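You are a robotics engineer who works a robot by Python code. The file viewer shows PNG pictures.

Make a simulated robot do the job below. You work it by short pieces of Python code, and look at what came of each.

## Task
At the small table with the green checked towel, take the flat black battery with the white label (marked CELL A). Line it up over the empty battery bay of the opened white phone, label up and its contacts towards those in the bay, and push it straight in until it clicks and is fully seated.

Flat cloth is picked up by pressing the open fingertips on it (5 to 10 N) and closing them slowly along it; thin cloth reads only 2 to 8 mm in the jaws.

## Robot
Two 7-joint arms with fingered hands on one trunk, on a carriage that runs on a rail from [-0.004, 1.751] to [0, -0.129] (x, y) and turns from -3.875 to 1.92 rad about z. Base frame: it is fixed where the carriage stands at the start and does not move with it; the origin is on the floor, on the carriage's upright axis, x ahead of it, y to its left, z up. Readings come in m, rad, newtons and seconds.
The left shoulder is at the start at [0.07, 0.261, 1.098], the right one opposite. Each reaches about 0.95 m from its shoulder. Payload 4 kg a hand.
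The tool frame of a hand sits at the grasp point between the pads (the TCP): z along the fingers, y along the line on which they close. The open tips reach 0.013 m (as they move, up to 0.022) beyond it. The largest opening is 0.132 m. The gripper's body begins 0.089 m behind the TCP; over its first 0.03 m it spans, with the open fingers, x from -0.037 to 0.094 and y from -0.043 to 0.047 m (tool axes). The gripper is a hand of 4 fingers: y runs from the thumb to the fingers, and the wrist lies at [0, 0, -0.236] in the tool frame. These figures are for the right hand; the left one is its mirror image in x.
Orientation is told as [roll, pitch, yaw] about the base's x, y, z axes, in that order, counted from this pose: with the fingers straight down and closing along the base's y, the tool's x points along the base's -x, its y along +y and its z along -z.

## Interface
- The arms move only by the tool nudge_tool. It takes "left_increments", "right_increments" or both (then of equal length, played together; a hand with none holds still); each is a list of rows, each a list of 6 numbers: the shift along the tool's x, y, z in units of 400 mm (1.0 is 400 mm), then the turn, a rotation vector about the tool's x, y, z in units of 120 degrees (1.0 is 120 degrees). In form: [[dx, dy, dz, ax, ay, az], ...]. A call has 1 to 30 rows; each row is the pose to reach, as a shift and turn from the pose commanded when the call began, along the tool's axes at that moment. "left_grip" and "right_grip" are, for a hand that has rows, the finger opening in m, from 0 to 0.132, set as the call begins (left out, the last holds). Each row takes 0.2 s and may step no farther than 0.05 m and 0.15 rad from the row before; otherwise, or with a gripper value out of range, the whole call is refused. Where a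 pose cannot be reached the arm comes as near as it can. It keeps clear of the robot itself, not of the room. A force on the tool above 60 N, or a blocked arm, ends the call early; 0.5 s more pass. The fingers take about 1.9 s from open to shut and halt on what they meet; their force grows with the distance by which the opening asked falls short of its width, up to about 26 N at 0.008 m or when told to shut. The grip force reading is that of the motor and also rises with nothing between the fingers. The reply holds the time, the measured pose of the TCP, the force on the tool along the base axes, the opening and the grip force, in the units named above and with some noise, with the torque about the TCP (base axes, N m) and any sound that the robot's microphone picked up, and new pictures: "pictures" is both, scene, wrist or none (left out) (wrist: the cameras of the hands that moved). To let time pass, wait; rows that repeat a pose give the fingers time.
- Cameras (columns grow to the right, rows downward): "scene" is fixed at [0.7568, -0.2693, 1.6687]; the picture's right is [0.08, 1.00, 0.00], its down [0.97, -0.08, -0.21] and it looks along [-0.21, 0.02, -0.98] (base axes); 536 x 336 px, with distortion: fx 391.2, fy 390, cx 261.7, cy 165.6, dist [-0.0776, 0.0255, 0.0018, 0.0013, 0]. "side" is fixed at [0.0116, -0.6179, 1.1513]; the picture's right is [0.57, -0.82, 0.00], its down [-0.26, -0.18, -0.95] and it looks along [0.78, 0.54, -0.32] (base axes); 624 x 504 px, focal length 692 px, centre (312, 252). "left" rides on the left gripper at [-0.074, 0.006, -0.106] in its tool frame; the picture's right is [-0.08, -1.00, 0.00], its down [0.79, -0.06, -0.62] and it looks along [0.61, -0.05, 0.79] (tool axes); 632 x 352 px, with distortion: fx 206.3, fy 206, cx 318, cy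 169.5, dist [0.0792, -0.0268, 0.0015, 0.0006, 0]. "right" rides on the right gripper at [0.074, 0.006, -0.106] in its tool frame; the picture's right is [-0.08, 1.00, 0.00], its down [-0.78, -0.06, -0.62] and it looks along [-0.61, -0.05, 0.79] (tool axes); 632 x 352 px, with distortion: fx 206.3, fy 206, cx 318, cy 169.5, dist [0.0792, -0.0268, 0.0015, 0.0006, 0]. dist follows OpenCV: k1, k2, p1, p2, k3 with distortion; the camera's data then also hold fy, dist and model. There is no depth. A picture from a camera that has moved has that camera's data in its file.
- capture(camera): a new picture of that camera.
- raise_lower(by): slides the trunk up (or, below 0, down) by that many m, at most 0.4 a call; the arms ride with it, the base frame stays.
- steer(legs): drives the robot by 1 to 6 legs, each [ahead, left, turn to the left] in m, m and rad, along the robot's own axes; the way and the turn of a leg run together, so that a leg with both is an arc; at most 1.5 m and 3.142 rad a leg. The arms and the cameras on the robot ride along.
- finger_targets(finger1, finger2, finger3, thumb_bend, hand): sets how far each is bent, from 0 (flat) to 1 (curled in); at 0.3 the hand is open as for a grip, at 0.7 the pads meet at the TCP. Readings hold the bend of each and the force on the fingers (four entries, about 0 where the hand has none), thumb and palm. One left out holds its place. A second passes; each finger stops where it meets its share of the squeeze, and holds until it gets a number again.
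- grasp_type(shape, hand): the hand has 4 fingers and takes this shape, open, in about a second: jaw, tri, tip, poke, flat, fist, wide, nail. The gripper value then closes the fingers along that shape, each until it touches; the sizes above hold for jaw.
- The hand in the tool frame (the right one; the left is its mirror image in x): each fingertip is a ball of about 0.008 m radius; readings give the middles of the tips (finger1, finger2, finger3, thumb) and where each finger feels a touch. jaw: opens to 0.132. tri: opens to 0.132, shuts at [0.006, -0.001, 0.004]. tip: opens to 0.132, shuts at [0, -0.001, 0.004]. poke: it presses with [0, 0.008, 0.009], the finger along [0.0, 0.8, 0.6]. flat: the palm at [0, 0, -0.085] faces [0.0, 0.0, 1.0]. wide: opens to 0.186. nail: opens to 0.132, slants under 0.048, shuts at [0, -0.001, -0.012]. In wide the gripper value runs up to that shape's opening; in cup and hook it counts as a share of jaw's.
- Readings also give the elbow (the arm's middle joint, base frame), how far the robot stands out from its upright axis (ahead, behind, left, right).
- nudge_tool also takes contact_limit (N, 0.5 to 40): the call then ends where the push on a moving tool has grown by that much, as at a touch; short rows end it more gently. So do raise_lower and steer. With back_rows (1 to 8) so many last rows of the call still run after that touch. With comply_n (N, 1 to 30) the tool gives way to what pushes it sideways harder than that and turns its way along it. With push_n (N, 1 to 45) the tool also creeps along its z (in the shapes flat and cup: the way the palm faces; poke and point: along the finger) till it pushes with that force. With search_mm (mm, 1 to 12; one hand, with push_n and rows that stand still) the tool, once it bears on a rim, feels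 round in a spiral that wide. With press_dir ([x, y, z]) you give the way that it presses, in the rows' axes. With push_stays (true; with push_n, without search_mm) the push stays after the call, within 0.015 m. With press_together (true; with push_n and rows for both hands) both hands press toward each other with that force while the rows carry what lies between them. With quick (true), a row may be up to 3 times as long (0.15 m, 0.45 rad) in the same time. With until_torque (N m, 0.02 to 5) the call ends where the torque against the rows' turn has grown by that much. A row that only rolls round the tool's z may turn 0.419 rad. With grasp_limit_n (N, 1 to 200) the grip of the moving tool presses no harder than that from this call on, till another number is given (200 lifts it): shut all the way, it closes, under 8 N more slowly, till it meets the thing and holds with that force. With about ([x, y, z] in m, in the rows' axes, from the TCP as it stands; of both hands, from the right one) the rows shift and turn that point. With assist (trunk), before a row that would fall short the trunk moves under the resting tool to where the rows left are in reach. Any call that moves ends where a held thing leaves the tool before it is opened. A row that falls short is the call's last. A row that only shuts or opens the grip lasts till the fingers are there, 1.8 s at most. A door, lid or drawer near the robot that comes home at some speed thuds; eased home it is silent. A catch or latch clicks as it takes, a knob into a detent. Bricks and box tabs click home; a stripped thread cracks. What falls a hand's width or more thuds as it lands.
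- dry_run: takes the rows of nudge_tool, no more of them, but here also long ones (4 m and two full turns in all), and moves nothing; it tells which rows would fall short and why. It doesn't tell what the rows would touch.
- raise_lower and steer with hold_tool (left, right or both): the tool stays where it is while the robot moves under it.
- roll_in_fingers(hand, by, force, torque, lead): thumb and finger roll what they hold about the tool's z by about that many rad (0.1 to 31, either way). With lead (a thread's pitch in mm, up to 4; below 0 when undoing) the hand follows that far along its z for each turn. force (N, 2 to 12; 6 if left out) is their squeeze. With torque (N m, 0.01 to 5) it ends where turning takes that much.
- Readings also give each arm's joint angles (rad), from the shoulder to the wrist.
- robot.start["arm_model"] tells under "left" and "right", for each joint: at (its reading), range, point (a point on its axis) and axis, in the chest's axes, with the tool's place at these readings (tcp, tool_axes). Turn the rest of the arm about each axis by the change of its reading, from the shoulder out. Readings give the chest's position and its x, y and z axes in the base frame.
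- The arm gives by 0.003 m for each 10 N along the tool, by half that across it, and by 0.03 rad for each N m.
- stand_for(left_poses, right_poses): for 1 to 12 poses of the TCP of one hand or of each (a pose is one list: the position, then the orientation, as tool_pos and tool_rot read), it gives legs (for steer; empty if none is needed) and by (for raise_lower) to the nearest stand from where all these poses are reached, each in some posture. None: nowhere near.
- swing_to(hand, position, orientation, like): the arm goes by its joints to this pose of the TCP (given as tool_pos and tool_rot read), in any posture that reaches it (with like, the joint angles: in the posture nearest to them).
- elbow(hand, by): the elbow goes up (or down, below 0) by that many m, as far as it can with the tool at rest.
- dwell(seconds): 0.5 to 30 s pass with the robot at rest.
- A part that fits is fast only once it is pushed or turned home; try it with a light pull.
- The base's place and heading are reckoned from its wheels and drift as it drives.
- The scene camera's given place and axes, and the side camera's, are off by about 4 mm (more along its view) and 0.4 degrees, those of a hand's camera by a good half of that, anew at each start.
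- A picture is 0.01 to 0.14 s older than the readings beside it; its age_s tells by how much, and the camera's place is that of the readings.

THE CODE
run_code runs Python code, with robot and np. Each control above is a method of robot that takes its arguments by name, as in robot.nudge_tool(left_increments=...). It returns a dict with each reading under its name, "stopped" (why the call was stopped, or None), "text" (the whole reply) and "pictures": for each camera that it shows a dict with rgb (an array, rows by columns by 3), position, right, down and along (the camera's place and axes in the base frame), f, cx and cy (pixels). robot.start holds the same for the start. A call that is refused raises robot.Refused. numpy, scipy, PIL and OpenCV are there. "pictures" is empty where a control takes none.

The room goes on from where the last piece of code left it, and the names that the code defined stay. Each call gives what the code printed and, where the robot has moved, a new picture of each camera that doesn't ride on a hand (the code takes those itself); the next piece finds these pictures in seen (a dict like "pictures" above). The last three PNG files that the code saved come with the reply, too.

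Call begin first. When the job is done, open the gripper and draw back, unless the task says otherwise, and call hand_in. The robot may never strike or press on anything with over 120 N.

Request:
begin()

```text
The code runs in /workdir/runs/start0.
t: 0.0
left_tool_pos: [0.5533, 0.0742, 0.9943]
left_tool_rot: [0.001, 0.0, 0.0]
left_wrist_force: [0.4, -0.7, 0.1]
left_wrist_torque: [0.01, -0.01, 0.0]
left_grip_width: 0.1317
left_finger_force: 0.0
left_shape: jaw
left_bend: [0.3, 0.3, 0.3, 0.3]
left_finger forces: [0.1, 0.0, 0.1, 0.0, 0.0, 0.0]
left_fingertips: [[-0.0228, 0.0744, 0.0054], [-0.0002, 0.0741, 0.0047], [0.0228, 0.0741, 0.0046], [0.0006, -0.0759, 0.0042]]
left_joint angles: [1.759, 0.384, -1.491, 1.41, -1.421, 1.747, -0.524]
left_elbow: [0.4194, 0.3701, 1.1638]
right_tool_pos: [0.4771, -0.4709, 1.0185]
right_tool_rot: [0.0, -0.001, 0.0]
right_wrist_force: [0.1, -0.3, -1.1]
right_wrist_torque: [0.02, 0.01, -0.03]
right_grip_width: 0.1319
right_finger_force: 0.0
right_shape: jaw
right_bend: [0.3, 0.3, 0.3, 0.3]
right_finger forces: [0.1, 0.0, 0.1, 0.1, 0.0, 0.0]
right_fingertips: [[0.0231, 0.0739, 0.0047], [0.0001, 0.0744, 0.0042], [-0.0233, 0.0739, 0.0055], [-0.0001, -0.0754, 0.0051]]
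right_joint angles: [-0.244, 2.274, 0.042, 1.665, -0.892, 1.299, 1.674]
right_elbow: [0.1595, -0.5447, 1.3235]
trunk travel left (down, up): [-0.575, 0.365]
robot x, y, heading: [-0.0006, 0.0014, -0.0]
stands out: [0.659, 0.219, 1.961, 0.621]
chest position: [0.0008, -0.0009, 1.0979]
chest axes: [[1.0, 0.0, 0.0], [0.0, 1.0, 0.0], [0.0, 0.0, 1.0]]
at 0 s; pictures: scene, side
```

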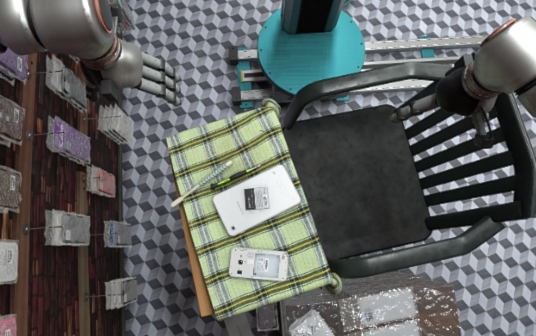

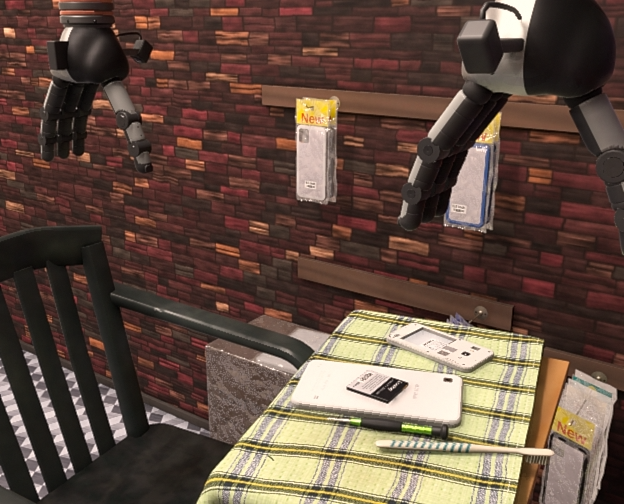

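```python
from PIL import Image
import cv2
print(robot.start.keys())
print(robot.start['arm_model'])
pics={}
for c in ['scene','side','left','right']:
    r=robot.capture(camera=c)
    print(r.keys())
    p=r['pictures'][c]; pics[c]=p
    print({k:v for k,v in p.items() if k!='rgb'})
def crop(p,box,s,name):
    im=Image.fromarray(p['rgb'] if isinstance(p,dict) else p).crop(box)
    im=im.resize((int(im.width*s),int(im.height*s)),Image.BICUBIC); im.save(name)
crop(pics['scene'],(160,120,350,320),5,'a.png')
crop(pics['side'],(270,290,570,490),4,'b.png')
crop(pics['right'],(0,0,632,352),2,'c.png')
```

```text
dict_keys(['stopped', 'text', 't', 'left_tool_pos', 'left_tool_rot', 'left_wrist_force', 'left_wrist_torque', 'left_grip_width', 'left_finger_force', 'left_shape', 'left_bend', 'left_finger forces', 'left_fingertips', 'left_joint angles', 'left_elbow', 'right_tool_pos', 'right_tool_rot', 'right_wrist_force', 'right_wrist_torque', 'right_grip_width', 'right_finger_force', 'right_shape', 'right_bend', 'right_finger forces', 'right_fingertips', 'right_joint angles', 'right_elbow', 'trunk travel left (down, up)', 'robot x, y, heading', 'stands out', 'chest position', 'chest axes', 'pictures', 'arm_model'])
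{'left': {'at': [1.75999, 0.38415, -1.49016, 1.41023, -1.42035, 1.74673, -0.5243], 'range': [[-1.15192, 2.96706], [-0.40143, 2.56563], [-2.56563, 2.56563], [0.03491, 2.51327], [-2.86234, 2.86234], [-2.00713, 2.00713], [-3.00197, 3.00197]], 'point': [[0.07, 0.1879, 0.0], [0.07, 0.261, 0.0], [0.1718, 0.3029, 0.0195], [0.4203, 0.3717, 0.0697], [0.4988, 0.2978, 0.0929], [0.5534, 0.0739, 0.1322], [0.5535, 0.0739, 0.0772]], 'axis': [[0.0, -1.0, 0.0], [-0.1881, 0.0, 0.9821], [-0.9106, -0.3748, -0.1744], [0.2172, -0.0746, -0.9733], [-0.4927, 0.8523, -0.1753], [0.8657, 0.5006, 0.0008], [-0.0008, -0.0002, 1.0]], 'slides': [False, False, False, False, False, False, False], 'tcp': [0.5536, 0.0739, -0.1042], 'tool_axes': [[-1.0, 0.0, -0.0008], [0.0, 1.0, 0.0002], [0.0008, 0.0002, -1.0]]}, 'right': {'at': [-0.24435, 2.27364, 0.04154, 1.66487, -0.89221, 1.29835, 1.67307], 'range': [[-1.15192, 2.96706], [-0.40143, 2.56563], [-2.56563, 2.56563], [0.03491, 2.51327], [-2.86234, 2.86234], [-2.00713, 2.00713], [-3.00197, 3.00197]], 'point': [[0.07, -0.188, 0.0], [0.07, -0.2611, 0.0], [0.0875, -0.3463, 0.0701], [0.1589, -0.5445, 0.2271], [0.2679, -0.5578, 0.2176], [0.4766, -0.4713, 0.1572], [0.4766, -0.4713, 0.1022]], 'axis': [[0.0, -1.0, 0.0], [-0.9703, 0.0, 0.2419], [0.1564, -0.763, 0.6272], [0.144, 0.6458, 0.7498], [0.9582, 0.0984, -0.2688], [-0.1022, 0.9948, 0.0], [0.0002, 0.0, -1.0]], 'slides': [False, False, False, False, False, False, False], 'tcp': [0.4767, -0.4713, -0.0792], 'tool_axes': [[-1.0, -0.0001, -0.0002], [-0.0001, 1.0, 0.0], [0.0002, 0.0, -1.0]]}}
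dict_keys(['stopped', 'text', 'taken', 'pictures'])
{'position': array([ 0.7568, -0.2693,  1.6687]), 'right': array([0.0789, 0.9969, 0.    ]), 'down': array([ 0.9739, -0.0771, -0.2135]), 'along': array([-0.2129,  0.0169, -0.9769]), 'f': 391.2, 'cx': 261.7, 'cy': 165.6, 'fy': 390.0, 'dist': array([-0.0776,  0.0255,  0.0018,  0.0013,  0.    ]), 'model': 'radial', 'age_s': 0.043}
dict_keys(['stopped', 'text', 'taken', 'pictures'])
{'position': array([ 0.0116, -0.6179,  1.1513]), 'right': array([ 0.5726, -0.8198,  0.    ]), 'down': array([-0.2604, -0.1819, -0.9482]), 'along': array([ 0.7774,  0.543 , -0.3176]), 'f': 692.4, 'cx': 312.0, 'cy': 252.0, 'age_s': 0.029}
dict_keys(['stopped', 'text', 'taken', 'pictures'])
{'position': array([0.6287, 0.0819, 1.0979]), 'right': array([ 7.640e-02, -9.971e-01, -9.000e-04]), 'down': array([-0.7856, -0.0607,  0.6157]), 'along': array([-0.6139, -0.0463, -0.788 ]), 'f': 206.3, 'cx': 318.0, 'cy': 169.5, 'fy': 206.0, 'dist': array([ 0.0792, -0.0268,  0.0015,  0.0006,  0.    ]), 'model': 'radial', 'age_s': 0.034}
dict_keys(['stopped', 'text', 'taken', 'pictures'])
{'position': array([ 0.4028, -0.4658,  1.1234]), 'right': array([7.68e-02, 9.97e-01, 8.00e-04]), 'down': array([ 0.7848, -0.061 ,  0.6168]), 'along': array([ 0.6149, -0.0468, -0.7872]), 'f': 206.3, 'cx': 318.0, 'cy': 169.5, 'fy': 206.0, 'dist': array([ 0.0792, -0.0268,  0.0015,  0.0006,  0.    ]), 'model': 'radial', 'age_s': 0.018}
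at 0 s; pictures: a.png, b.png, c.png
```

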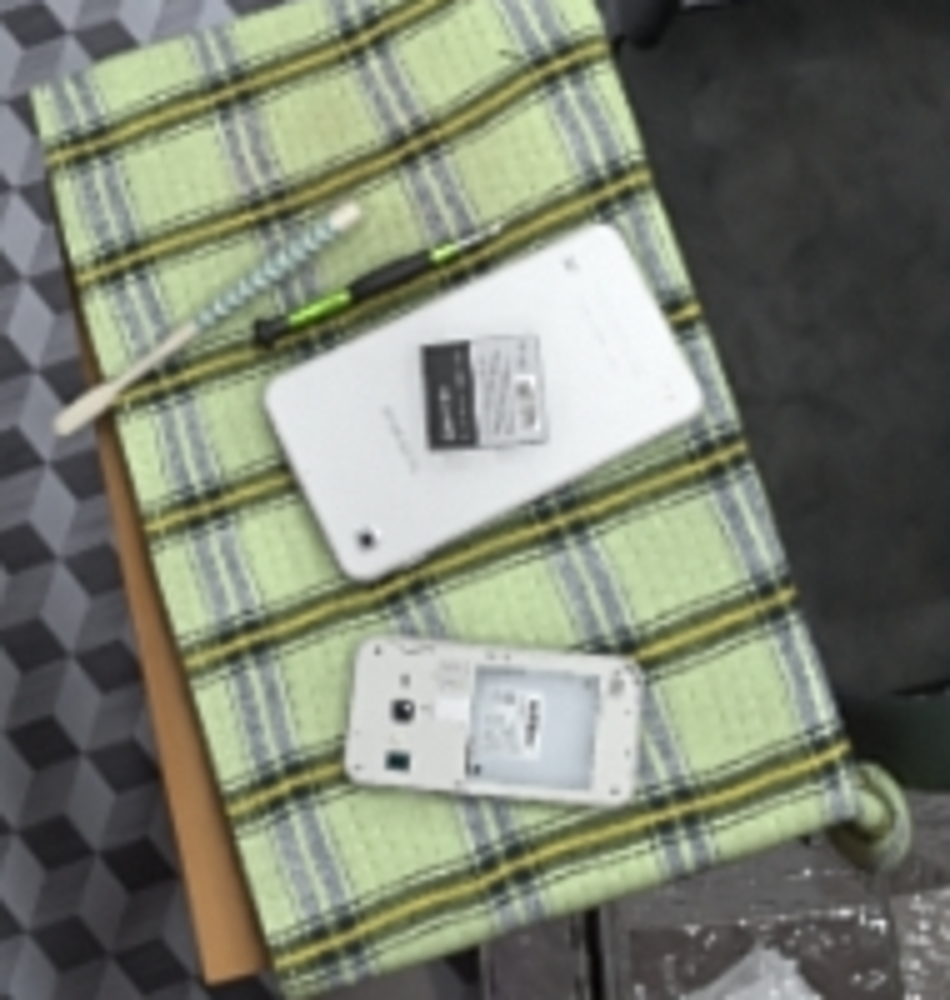

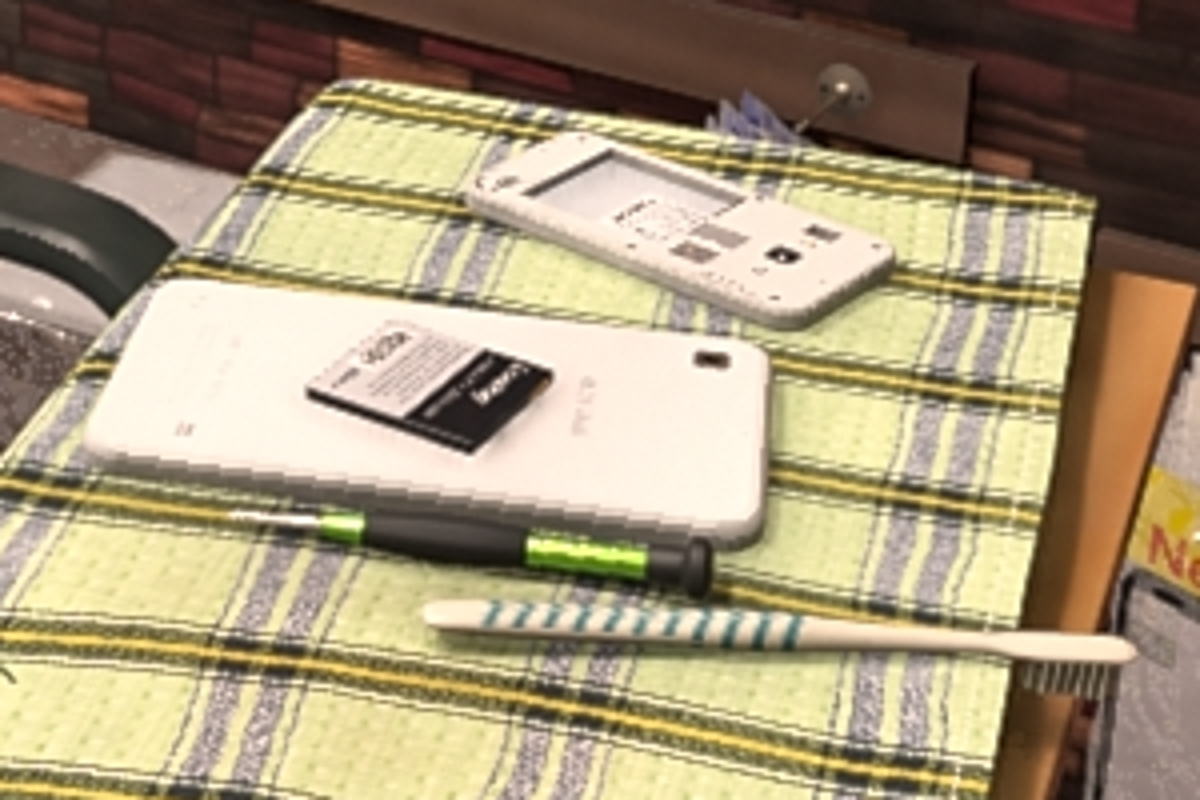

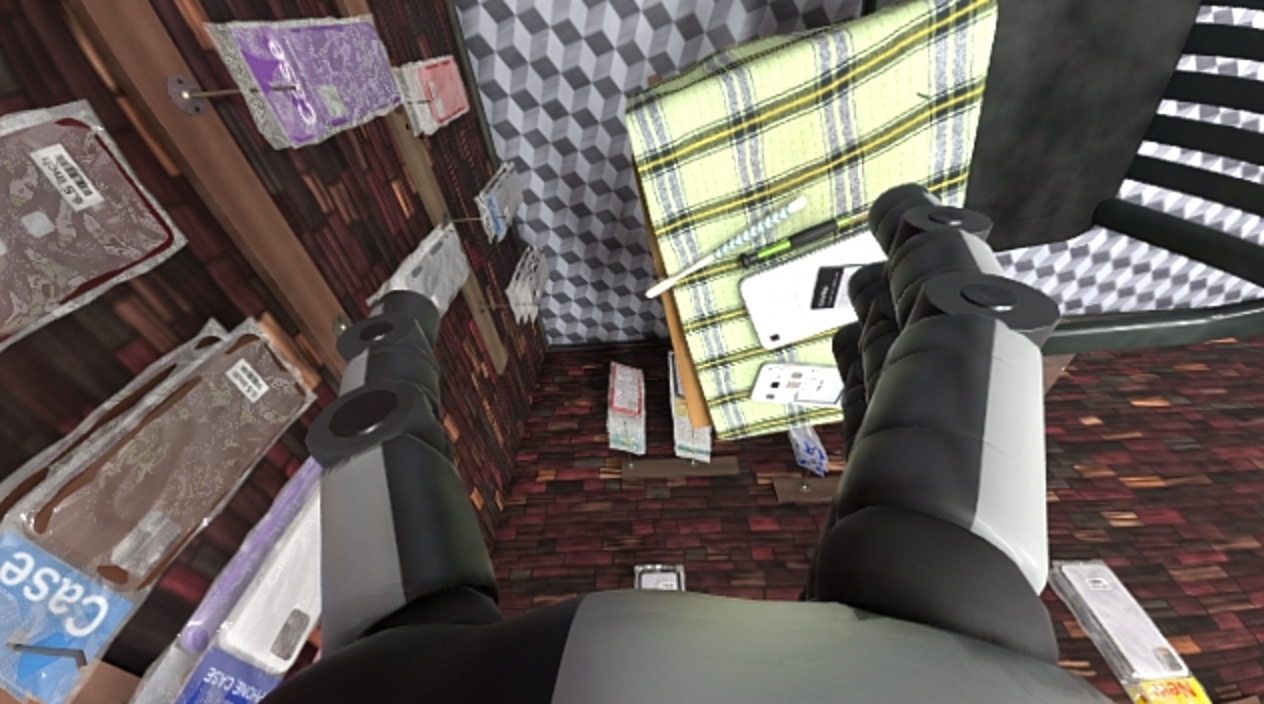

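```python
from scipy.spatial.transform import Rotation as Rot
from scipy.optimize import least_squares
np.set_printoptions(precision=4,suppress=True,linewidth=150)
def Kd(p):
    K=np.array([[p['f'],0,p['cx']],[0,p.get('fy',p['f']),p['cy']],[0,0,1.]])
    d=np.array(p.get('dist',np.zeros(5)),float)
    return K,d
def camR(p): return np.array([p['right'],p['down'],p['along']],float).T
def ray(p,uv):
    K,d=Kd(p)
    n=cv2.undistortPointsIter(np.array([[uv]],float),K,d,None,None,(3,100,1e-10))[0,0]
    v=camR(p)@np.array([n[0],n[1],1]); return np.array(p['position'],float),v/np.linalg.norm(v)
def proj(p,X):
    K,d=Kd(p); X=np.atleast_2d(X)
    Xc=(X-np.array(p['position']))@camR(p)
    return cv2.projectPoints(Xc,np.zeros(3),np.zeros(3),K,d)[0][:,0]
def onz(p,uv,z):
    o,v=ray(p,uv); return o+v*(z-o[2])/v[2]
def tri(obs):
    A=np.zeros((3,3));b=np.zeros(3);rs=[]
    for p,uv in obs:
        o,v=ray(p,uv);M=np.eye(3)-np.outer(v,v);A+=M;b+=M@o;rs.append((o,M))
    X=np.linalg.solve(A,b)
    return X,[round(float(np.linalg.norm(M@(X-o))),4) for o,M in rs]
def unc(box,s,uv): return (box[0]+(uv[0]+.5)/s-.5,box[1]+(uv[1]+.5)/s-.5)
sa=lambda uv:unc((160,120),5,uv); sb=lambda uv:unc((270,290),4,uv)
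for n,a,b in [('b1',(420,345),(472,443)),('b2',(538,335),(305,388)),('b3',(549,443),(390,320)),('b4',(430,450),(555,373)),
   ('bay1',(474,664),(655,243)),('bay2',(600,676),(522,194)),('bay3',(592,792),(612,149)),('bay4',(465,782),(748,200)),('phcam',(402,711),(783,255)),('tabcam',(366,540),(711,358))]:
    print(n,*tri([(pics['scene'],sa(a)),(pics['side'],sb(b))]))
R0=np.diag([-1.,1,-1])
def toolR(rpy): return Rot.from_euler('xyz',rpy).as_matrix()@R0
def toRPY(R): return Rot.from_matrix(R@R0.T).as_euler('xyz')
```

```text
b1 [ 0.6099 -0.301   0.7538] [0.0005, 0.0005]
b2 [ 0.6099 -0.2457  0.7531] [0.0014, 0.0014]
b3 [ 0.661  -0.2443  0.7519] [0.0008, 0.0008]
b4 [ 0.66   -0.3002  0.7523] [0.0009, 0.0009]
bay1 [ 0.7593 -0.2861  0.7491] [0.0003, 0.0003]
bay2 [ 0.7701 -0.2303  0.7471] [0.0015, 0.0015]
bay3 [ 0.8217 -0.2384  0.7462] [0.0014, 0.0014]
bay4 [ 0.8122 -0.2947  0.7458] [0.0001, 0.0001]
phcam [ 0.7782 -0.3213  0.7472] [0.0003, 0.0003]
tabcam [ 0.699  -0.3324  0.7496] [0.0002, 0.0002]
at 0 s; pictures: none, as the robot has not moved
```

```python
print('chair top',tri([(pics['scene'],(527,212)),(pics['side'],(97,230))]))
for yaw in [0,1.57,-1.57]:
    r=robot.stand_for(right_poses=[[0.635,-0.273,0.755,0,0,yaw],[0.79,-0.262,0.745,0,0,yaw+0.13],[0.79,-0.262,0.85,0,0,yaw+0.13]])
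    print(yaw,r if r is None else r.get('text'))
S=robot.start
def rows_to(p0,Ra,p1,Rb,step=0.03,astep=0.1,hold=0):
    dp=Ra.T@(np.array(p1)-p0); rv=Rot.from_matrix(Ra.T@Rb).as_rotvec()
    n=int(max(1,np.ceil(np.linalg.norm(dp)/step),np.ceil(np.linalg.norm(rv)/astep)))
    rows=[list(np.r_[dp*k/n/0.4,rv*k/n/np.radians(120)]) for k in range(1,n+1)]
    rows+= [rows[-1]]*hold
    return [[float(x) for x in r] for r in rows]
def pose(h='right'): return np.array(S[h+'_tool_pos'],float),toolR(S[h+'_tool_rot'])
def upd(r,h='right',quiet=False):
    global S
    S=r
    if not quiet:
        print('t',r['t'],'stop',r['stopped'],'pos',np.array(r[h+'_tool_pos']),'rot',np.array(r[h+'_tool_rot']),'F',np.array(r[h+'_wrist_force']),'T',np.array(r[h+'_wrist_torque']),'w',r[h+'_grip_width'],'ff',r[h+'_finger_force'])
        for l in r['text'].split('\n'):
            if not l.startswith(('left_','right_','t:','trunk travel','robot x','stands out','chest ')): print('  >',l)
    return r
def move(p=None,rpy=None,h='right',step=0.03,astep=0.1,hold=0,grip=None,dry=False,R=None,**kw):
    p0,Ra=pose(h)
    p1=p0 if p is None else np.array(p,float)
    Rb=R if R is not None else (Ra if rpy is None else toolR(rpy))
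    a={h+'_increments':rows_to(p0,Ra,p1,Rb,step,astep,hold)}
    if dry:
        r=robot.dry_run(**a); print(r['text']); return r
    if grip is not None: a[h+'_grip']=grip
    return upd(robot.nudge_tool(**a,**kw),h)
move([0.62,-0.28,0.87],[0,0,0],dry=True)
```

```text
chair top (array([0.7249, 0.3282, 0.8144]), [0.0024, 0.0024])
0 legs: [[0.0, 0.0, 1.047]]
by: 0.0
1.57 legs: [[0.0, 0.0, 1.047]]
by: 0.0
-1.57 legs: [[0.0, 0.0, 1.047]]
by: 0.0
every row is in reach
right fingertips at the last pose, as now bent (base frame): [[0.596, -0.206, 0.865], [0.619, -0.206, 0.865], [0.642, -0.206, 0.865], [0.619, -0.355, 0.866]]
at 0 s; pictures: scene, side
```

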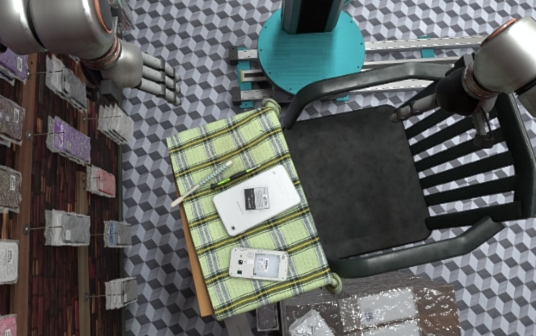

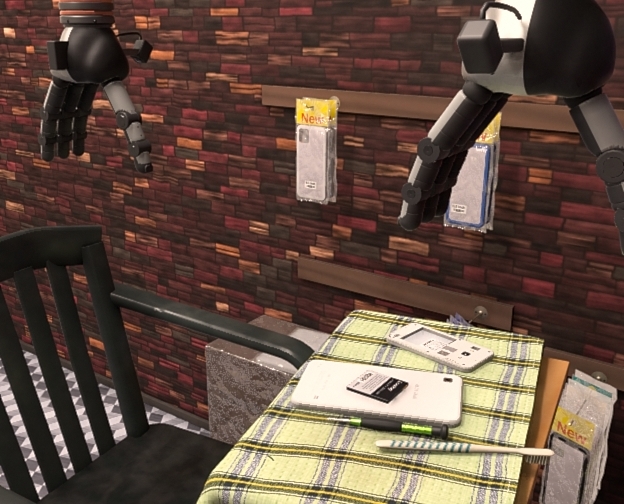

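```python
pics0=dict(pics)
r=upd(robot.steer(legs=[[0,0,0.7]]))
print(r['text'])
move([0.635,-0.273,0.90],[0,0,0],dry=True)
move([0.635,-0.273,0.90],[0,0,1.57],dry=True)
```

```text
t 2.1 stop None pos [ 0.6678 -0.0524  1.0185] rot [-0.002  0.001  0.703] F [-0.3  0.2  0. ] T [-0.02 -0.01 -0.01] w 0.1319 ff 0.0
t: 2.1
left_tool_pos: [0.3743, 0.4147, 0.9939]
left_tool_rot: [-0.003, -0.001, 0.701]
left_wrist_force: [0.5, 0.1, -0.1]
left_wrist_torque: [0.0, -0.01, -0.01]
left_grip_width: 0.1317
left_finger_force: 0.1
left_shape: jaw
left_bend: [0.3, 0.3, 0.3, 0.3]
left_finger forces: [0.0, 0.0, 0.1, 0.1, 0.0, 0.0]
left_fingertips: [[-0.0228, 0.0744, 0.0054], [-0.0002, 0.0741, 0.0047], [0.0228, 0.0741, 0.0046], [0.0006, -0.0759, 0.0042]]
left_joint angles: [1.759, 0.386, -1.489, 1.412, -1.421, 1.745, -0.524]
left_elbow: [0.0812, 0.5527, 1.1653]
right_tool_pos: [0.6678, -0.0524, 1.0185]
right_tool_rot: [-0.002, 0.001, 0.703]
right_wrist_force: [-0.3, 0.2, 0.0]
right_wrist_torque: [-0.02, -0.01, -0.01]
right_grip_width: 0.1319
right_finger_force: 0.0
right_shape: jaw
right_bend: [0.3, 0.3, 0.3, 0.3]
right_finger forces: [0.1, 0.0, 0.0, 0.0, 0.0, 0.1]
right_fingertips: [[0.0231, 0.0739, 0.0047], [0.0001, 0.0744, 0.0042], [-0.0233, 0.0739, 0.0055], [-0.0001, -0.0754, 0.0051]]
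right_joint angles: [-0.246, 2.276, 0.042, 1.663, -0.892, 1.3, 1.674]
right_elbow: [0.4768, -0.3127, 1.3284]
trunk travel left (down, up): [-0.575, 0.365]
robot x, y, heading: [-0.0008, -0.0016, 0.7]
stands out: [1.356, 0.311, 1.579, 0.62]
chest position: [-0.0003, 0.0003, 1.0972]
chest axes: [[0.7636, 0.6457, -0.0002], [-0.6457, 0.7636, -0.0008], [-0.0003, 0.0007, 1.0]]
every row is in reach
right fingertips at the last pose, as now bent (base frame): [[0.612, -0.199, 0.895], [0.635, -0.199, 0.895], [0.658, -0.199, 0.895], [0.635, -0.348, 0.896]]
every row is in reach
right fingertips at the last pose, as now bent (base frame): [[0.561, -0.295, 0.895], [0.561, -0.272, 0.895], [0.561, -0.249, 0.895], [0.71, -0.273, 0.896]]
at 2 s; pictures: scene, side
```

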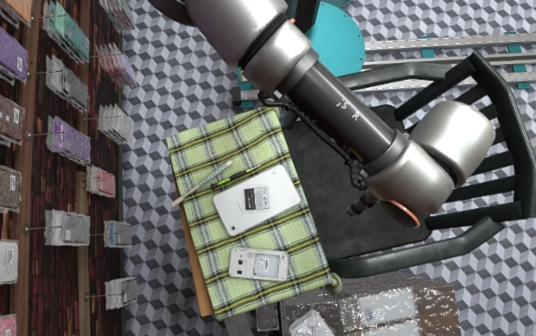

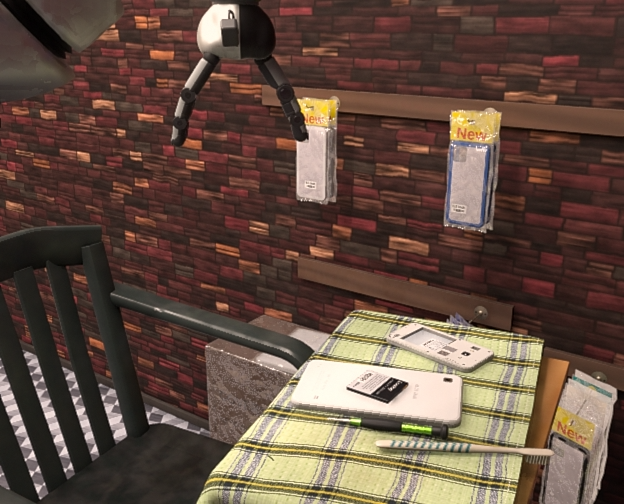

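```python
move([0.635,-0.273,0.90],[0,0,1.57])
move([0.635,-0.273,0.80],[0,0,1.57],hold=2)
V={}
def shot(name,cam='right',n=4):
    ps=[robot.capture(camera=cam)['pictures'][cam] for _ in range(n)]
    p=dict(ps[-1]); p['rgb']=np.mean([q['rgb'].astype(float) for q in ps],0).round().astype(np.uint8)
    p['position']=np.mean([q['position'] for q in ps],0)
    Rm=np.mean([camR(q) for q in ps],0); U,_,Vt=np.linalg.svd(Rm); Rm=U@Vt
    p['right'],p['down'],p['along']=Rm[:,0],Rm[:,1],Rm[:,2]
    p['sd']=np.std([q['position'] for q in ps],0)
    V[name]=p; return p
p=shot('bat1'); print(p['position'],p['sd'],S['right_joint angles'])
crop(p,(0,0,632,352),2,'a.png')
crop(p,(240,50,400,210),6,'b.png')
```

```text
t 4.5 stop None pos [ 0.6337 -0.2731  0.9007] rot [ 0.004 -0.001  1.565] F [-0.5 -0.4 -0.1] T [-0.01 -0.01  0.01] w 0.1319 ff 0.1
  > right joints allow a turn about the tool's z of: [3.142, -3.491]
t 5.9 stop None pos [ 0.6371 -0.2727  0.7984] rot [-0.005  0.002  1.573] F [-0.1  0.1 -0.4] T [ 0.   -0.01  0.  ] w 0.1319 ff 0.1
  > right joints allow a turn about the tool's z of: [4.014, -3.491]
[ 0.6302 -0.3484  0.9039] [0. 0. 0.] [0.531, 1.962, -1.086, 1.81, -1.325, 1.004, 0.571]
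at 6 s; pictures: scene, side, a.png, b.png
```

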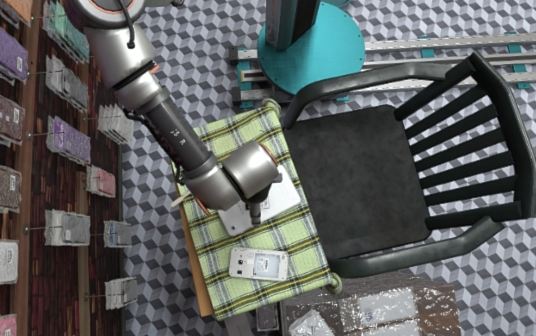

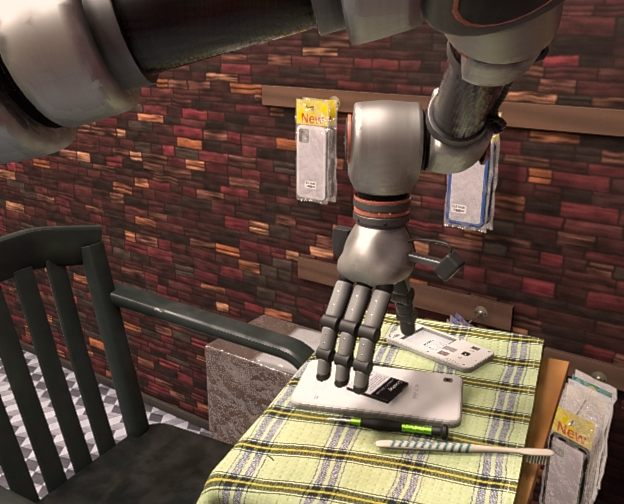

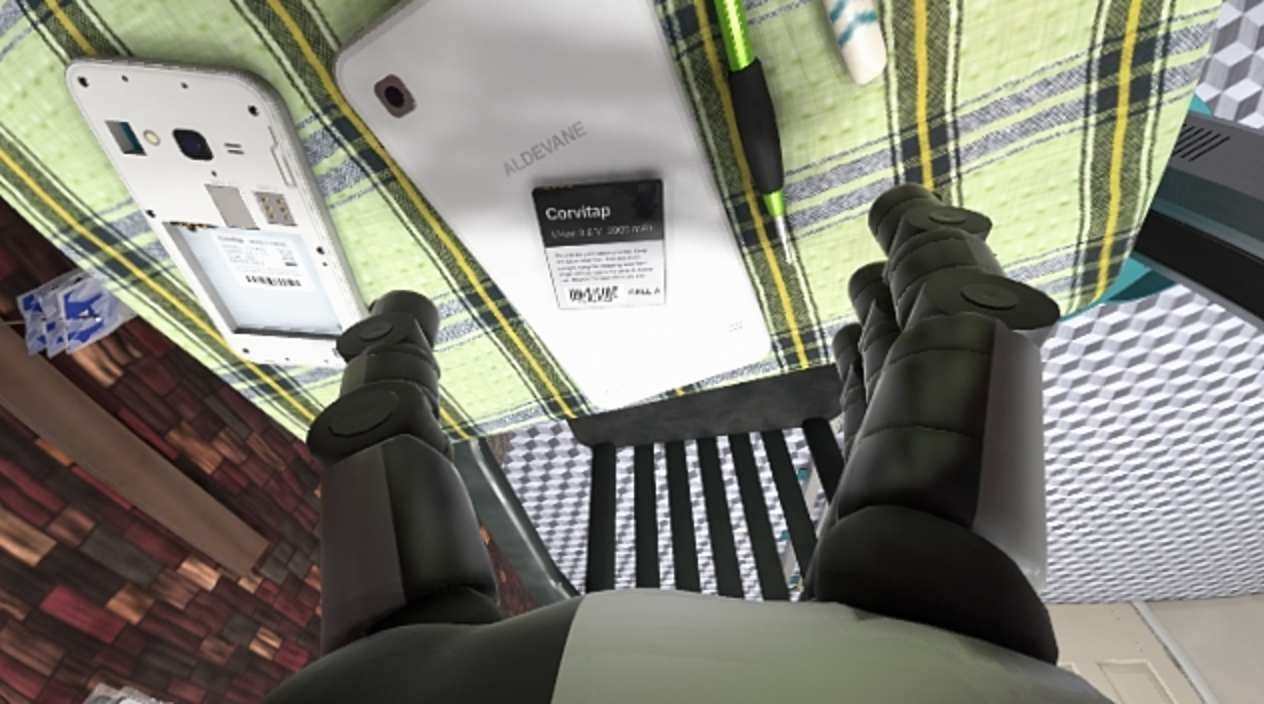

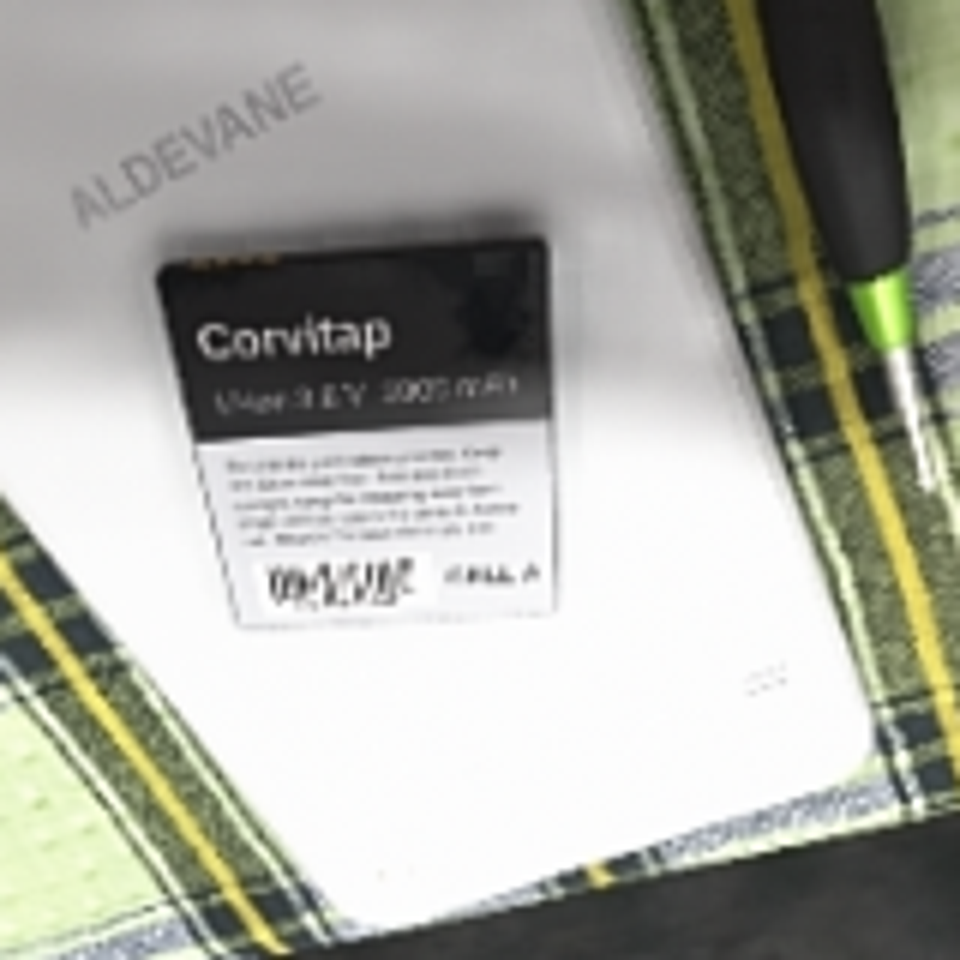

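```python
def settle(t=0.5,quiet=False): return upd(robot.dwell(seconds=t),quiet=quiet)
settle(); p=shot('bat1'); print(p['position'])
move([0.635,-0.20,0.79],[0,0,1.57],hold=2); settle(); shot('bat2')
move([0.71,-0.26,0.80],[0,0,1.63],hold=2); settle(); shot('mid')
move([0.79,-0.262,0.785],[0,0,1.70],hold=2); settle(); p=shot('bay1')
crop(p,(0,0,632,352),2,'a.png')
crop(p,(220,0,420,200),5,'b.png')
move([0.78,-0.19,0.785],[0,0,1.70],hold=2); settle(); p=shot('bay2')
crop(p,(220,0,420,200),5,'c.png')
```

```text
t 6.4 stop None pos [ 0.6373 -0.2727  0.7985] rot [-0.005  0.002  1.573] F [-0.9 -0.4 -0.4] T [ 0.    0.04 -0.01] w 0.1319 ff 0.0
[ 0.6304 -0.3484  0.9041]
t 7.8 stop None pos [ 0.6345 -0.199   0.7925] rot [0.004 0.    1.573] F [-0.1  0.5 -0.1] T [ 0.02 -0.03  0.  ] w 0.1319 ff 0.1
  > right joints allow a turn about the tool's z of: [2.094, -3.665]
t 8.3 stop None pos [ 0.6345 -0.1991  0.7926] rot [0.003 0.    1.573] F [ 0.4 -0.1 -0.4] T [ 0.02 -0.02  0.  ] w 0.1319 ff 0.0
t 9.6 stop None pos [ 0.7096 -0.2617  0.7999] rot [ 0.002 -0.003  1.629] F [-0.4  0.8 -0.2] T [-0.02 -0.01  0.02] w 0.1319 ff 0.1
  > right joints allow a turn about the tool's z of: [2.618, -3.316]
t 10.1 stop None pos [ 0.7095 -0.2618  0.7999] rot [ 0.001 -0.003  1.629] F [-0.1 -0.2  0.3] T [ 0.02  0.   -0.01] w 0.1319 ff 0.0
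t 11.4 stop None pos [ 0.7888 -0.2617  0.7837] rot [-0.004  0.     1.695] F [-1.5 -0.1  0.2] T [ 0.   -0.01 -0.02] w 0.1319 ff 0.0
  > right joints allow a turn about the tool's z of: [2.618, -3.142]
t 11.9 stop None pos [ 0.7887 -0.2617  0.7837] rot [-0.004  0.     1.695] F [0.3 0.5 0.2] T [0.02 0.01 0.  ] w 0.1319 ff 0.1
t 13.0 stop None pos [ 0.7805 -0.1909  0.7856] rot [-0.005 -0.001  1.705] F [-0.7  1.8  0. ] T [ 0.   -0.01 -0.02] w 0.1319 ff 0.1
  > right joints allow a turn about the tool's z of: [2.618, -3.316]
t 13.5 stop None pos [ 0.7806 -0.191   0.7855] rot [-0.005 -0.001  1.705] F [-0.1  0.5 -0.3] T [ 0.   -0.01 -0.02] w 0.1319 ff 0.0
at 14 s; pictures: scene, side, a.png, b.png, c.png
```

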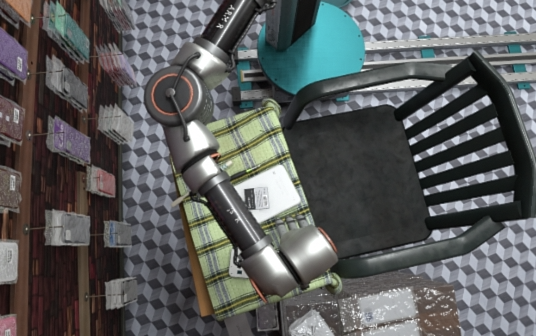

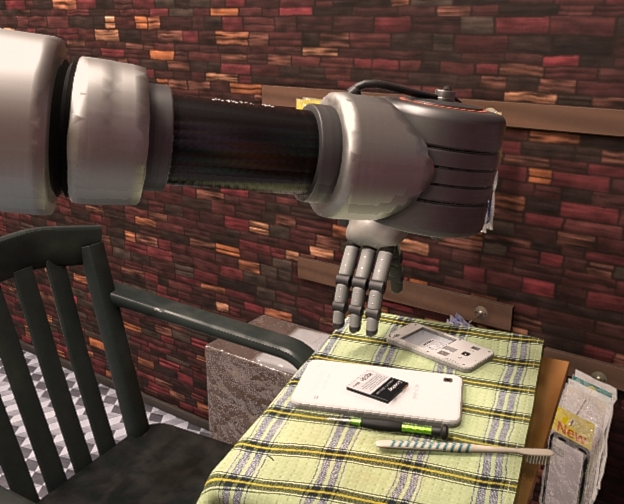

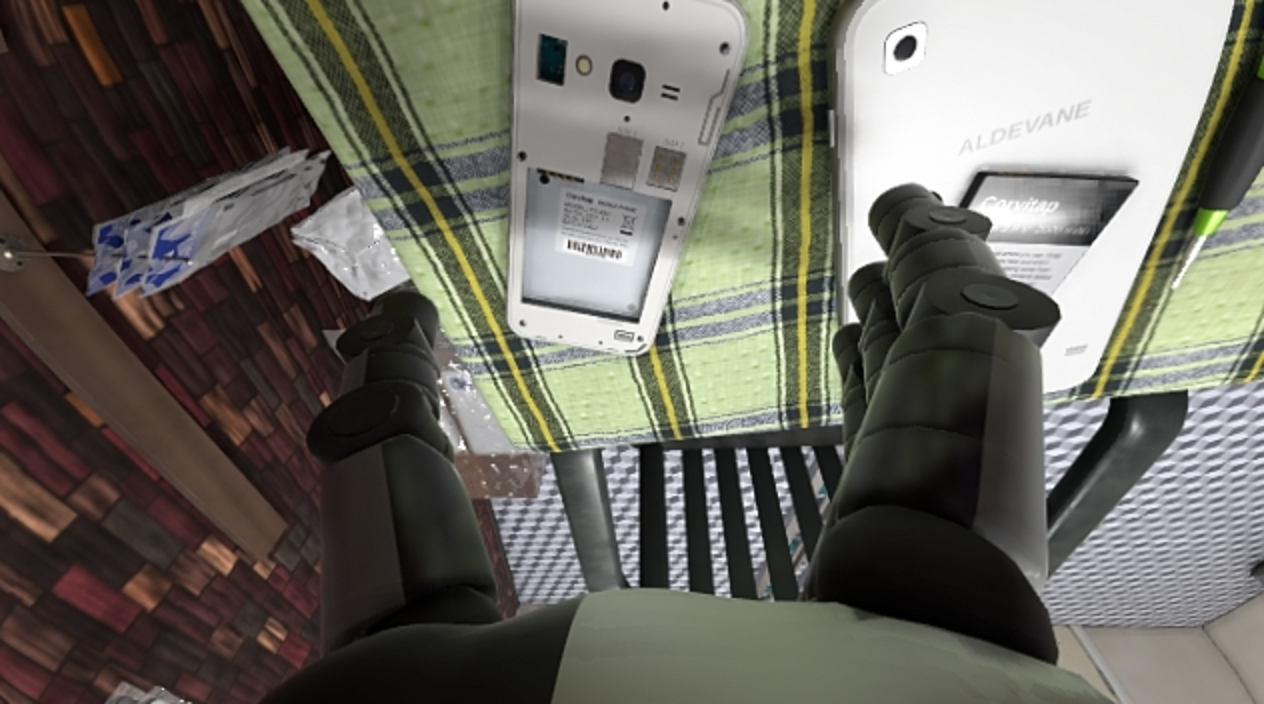

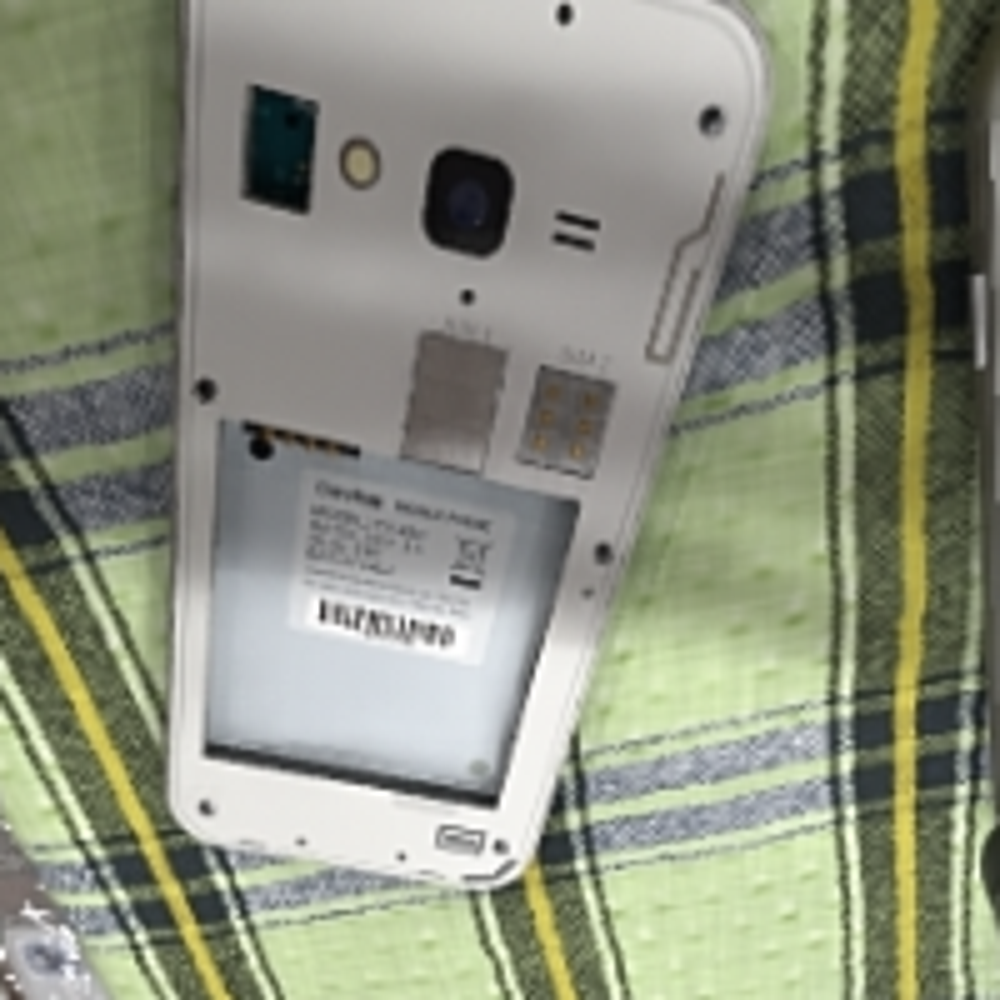

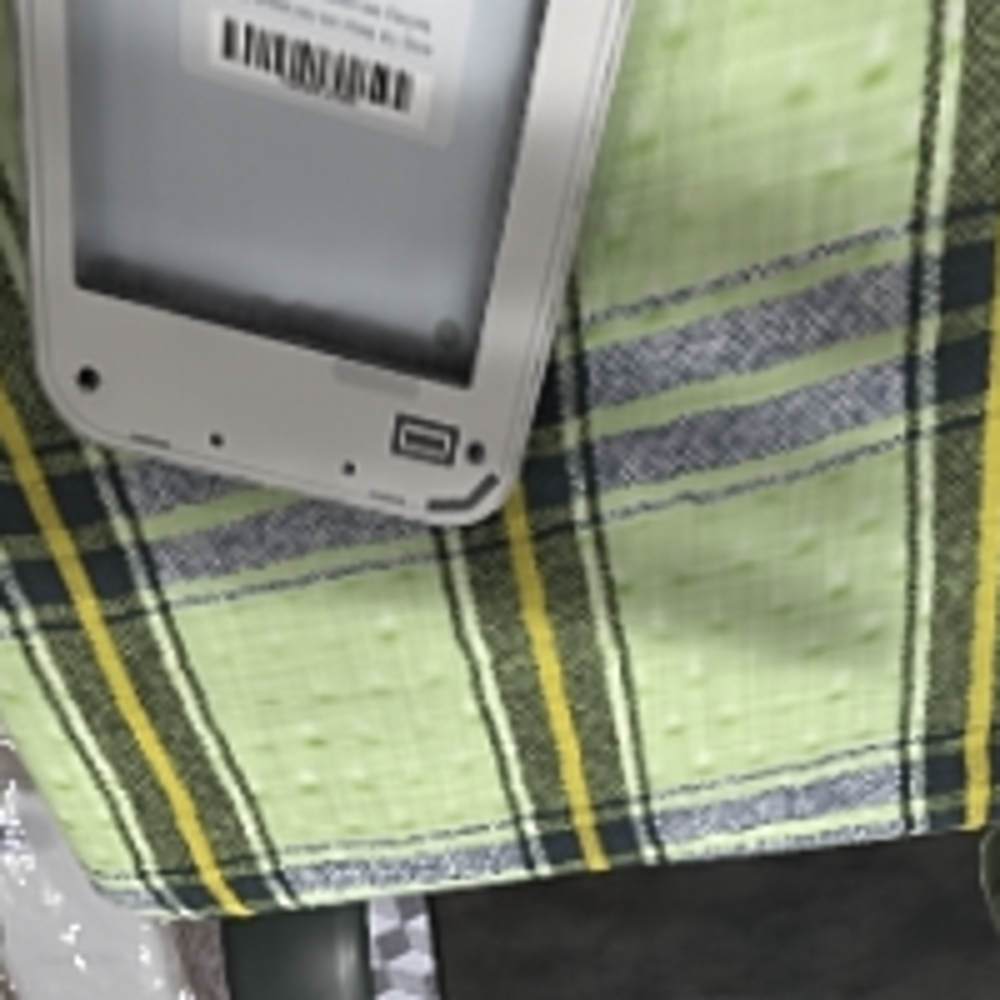

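```python
print(S['right_elbow'],S['right_joint angles'])
move([0.797,-0.23,0.785],[0,0,1.41],hold=2); settle(); shot('bay3')
move([0.791,-0.262,0.775],[0,0,1.41],hold=2); settle(); shot('bay4')
move([0.785,-0.30,0.785],[0,0,1.41],hold=2); settle(); shot('bay5')
print(S['right_elbow'],S['right_joint angles'])
def ortho(p,c,yaw,z=None,half=(0.05,0.05),res=0.0001):
    # image: columns along -u (u = plane x axis), rows along +v  (same look as the hand camera)
    nx=int(2*half[0]/res); ny=int(2*half[1]/res)
    u=half[0]-(np.arange(nx)+.5)*res; v=-half[1]+(np.arange(ny)+.5)*res
    U,Vv=np.meshgrid(u,v); cs,sn=np.cos(yaw),np.sin(yaw)
    X=np.stack([c[0]+cs*U-sn*Vv,c[1]+sn*U+cs*Vv,np.full_like(U,c[2] if z is None else z)],-1)
    uv=fproj(p,X.reshape(-1,3)).reshape(ny,nx,2).astype(np.float32)
    return cv2.remap(p['rgb'],uv[...,0],uv[...,1],cv2.INTER_CUBIC)
def dproj(p,Xc):
    K,d=Kd(p); x=Xc[:,0]/Xc[:,2]; y=Xc[:,1]/Xc[:,2]; r2=x*x+y*y
    rad=1+d[0]*r2+d[1]*r2*r2+d[4]*r2**3
    xd=x*rad+2*d[2]*x*y+d[3]*(r2+2*x*x); yd=y*rad+d[2]*(r2+2*y*y)+2*d[3]*x*y
    return np.stack([K[0,0]*xd+K[0,2],K[1,1]*yd+K[1,2]],-1)
def fproj(p,X): return dproj(p,(np.atleast_2d(X)-np.array(p['position']))@camR(p))
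ims=[ortho(V[n],(0.791,-0.262,0.747),-0.16,half=(0.04,0.05),res=0.0002) for n in ['bat1','mid','bay1','bay3','bay4','bay5']]
Image.fromarray(np.vstack([np.hstack(ims[:3]),np.hstack(ims[3:])])).save('a.png')
ims=[ortho(V[n],(0.635,-0.273,0.753),0.02,half=(0.04,0.05),res=0.0002) for n in ['bat1','bat2','mid','bay1','bay4','bay5']]
Image.fromarray(np.vstack([np.hstack(ims[:3]),np.hstack(ims[3:])])).save('b.png')
```

```text
[0.5103, -0.3823, 1.0422] [0.648, 1.384, -0.661, 1.276, -1.712, 1.52, 0.389]
t 14.6 stop None pos [ 0.7984 -0.2284  0.7839] rot [0.009 0.003 1.412] F [ 0.  -1.  -0.5] T [ 0.01 -0.02  0.02] w 0.1319 ff 0.0
  > right joints allow a turn about the tool's z of: [2.443, -3.491]
t 15.1 stop None pos [ 0.7983 -0.2284  0.7839] rot [0.007 0.003 1.413] F [-0.6  0.5 -1.1] T [ 0.04 -0.02  0.02] w 0.1319 ff 0.1
t 16.0 stop None pos [ 0.7907 -0.2614  0.7746] rot [-0.003  0.003  1.405] F [-0.1  0.3 -0.2] T [-0.03  0.01  0.01] w 0.1319 ff 0.0
  > right joints allow a turn about the tool's z of: [2.443, -3.491]
t 16.5 stop None pos [ 0.7907 -0.2614  0.7747] rot [-0.003  0.003  1.405] F [ 0.4 -1.4  0.6] T [ 0.01 -0.02 -0.01] w 0.1319 ff 0.0
t 17.4 stop None pos [ 0.7848 -0.301   0.7849] rot [-0.001 -0.004  1.413] F [-0.1  1.3  0.5] T [-0.02 -0.03  0.03] w 0.1319 ff 0.0
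  > right joints allow a turn about the tool's z of: [2.443, -3.316]
t 17.9 stop None pos [ 0.7848 -0.3009  0.7851] rot [-0.001 -0.004  1.413] F [ 0.9 -0.6 -0.3] T [ 0.02  0.01 -0.01] w 0.1319 ff 0.1
[0.4839, -0.4214, 1.0941] [0.454, 1.588, -0.717, 1.168, -1.447, 1.332, 0.431]
at 18 s; pictures: scene, side, a.png, b.png
```

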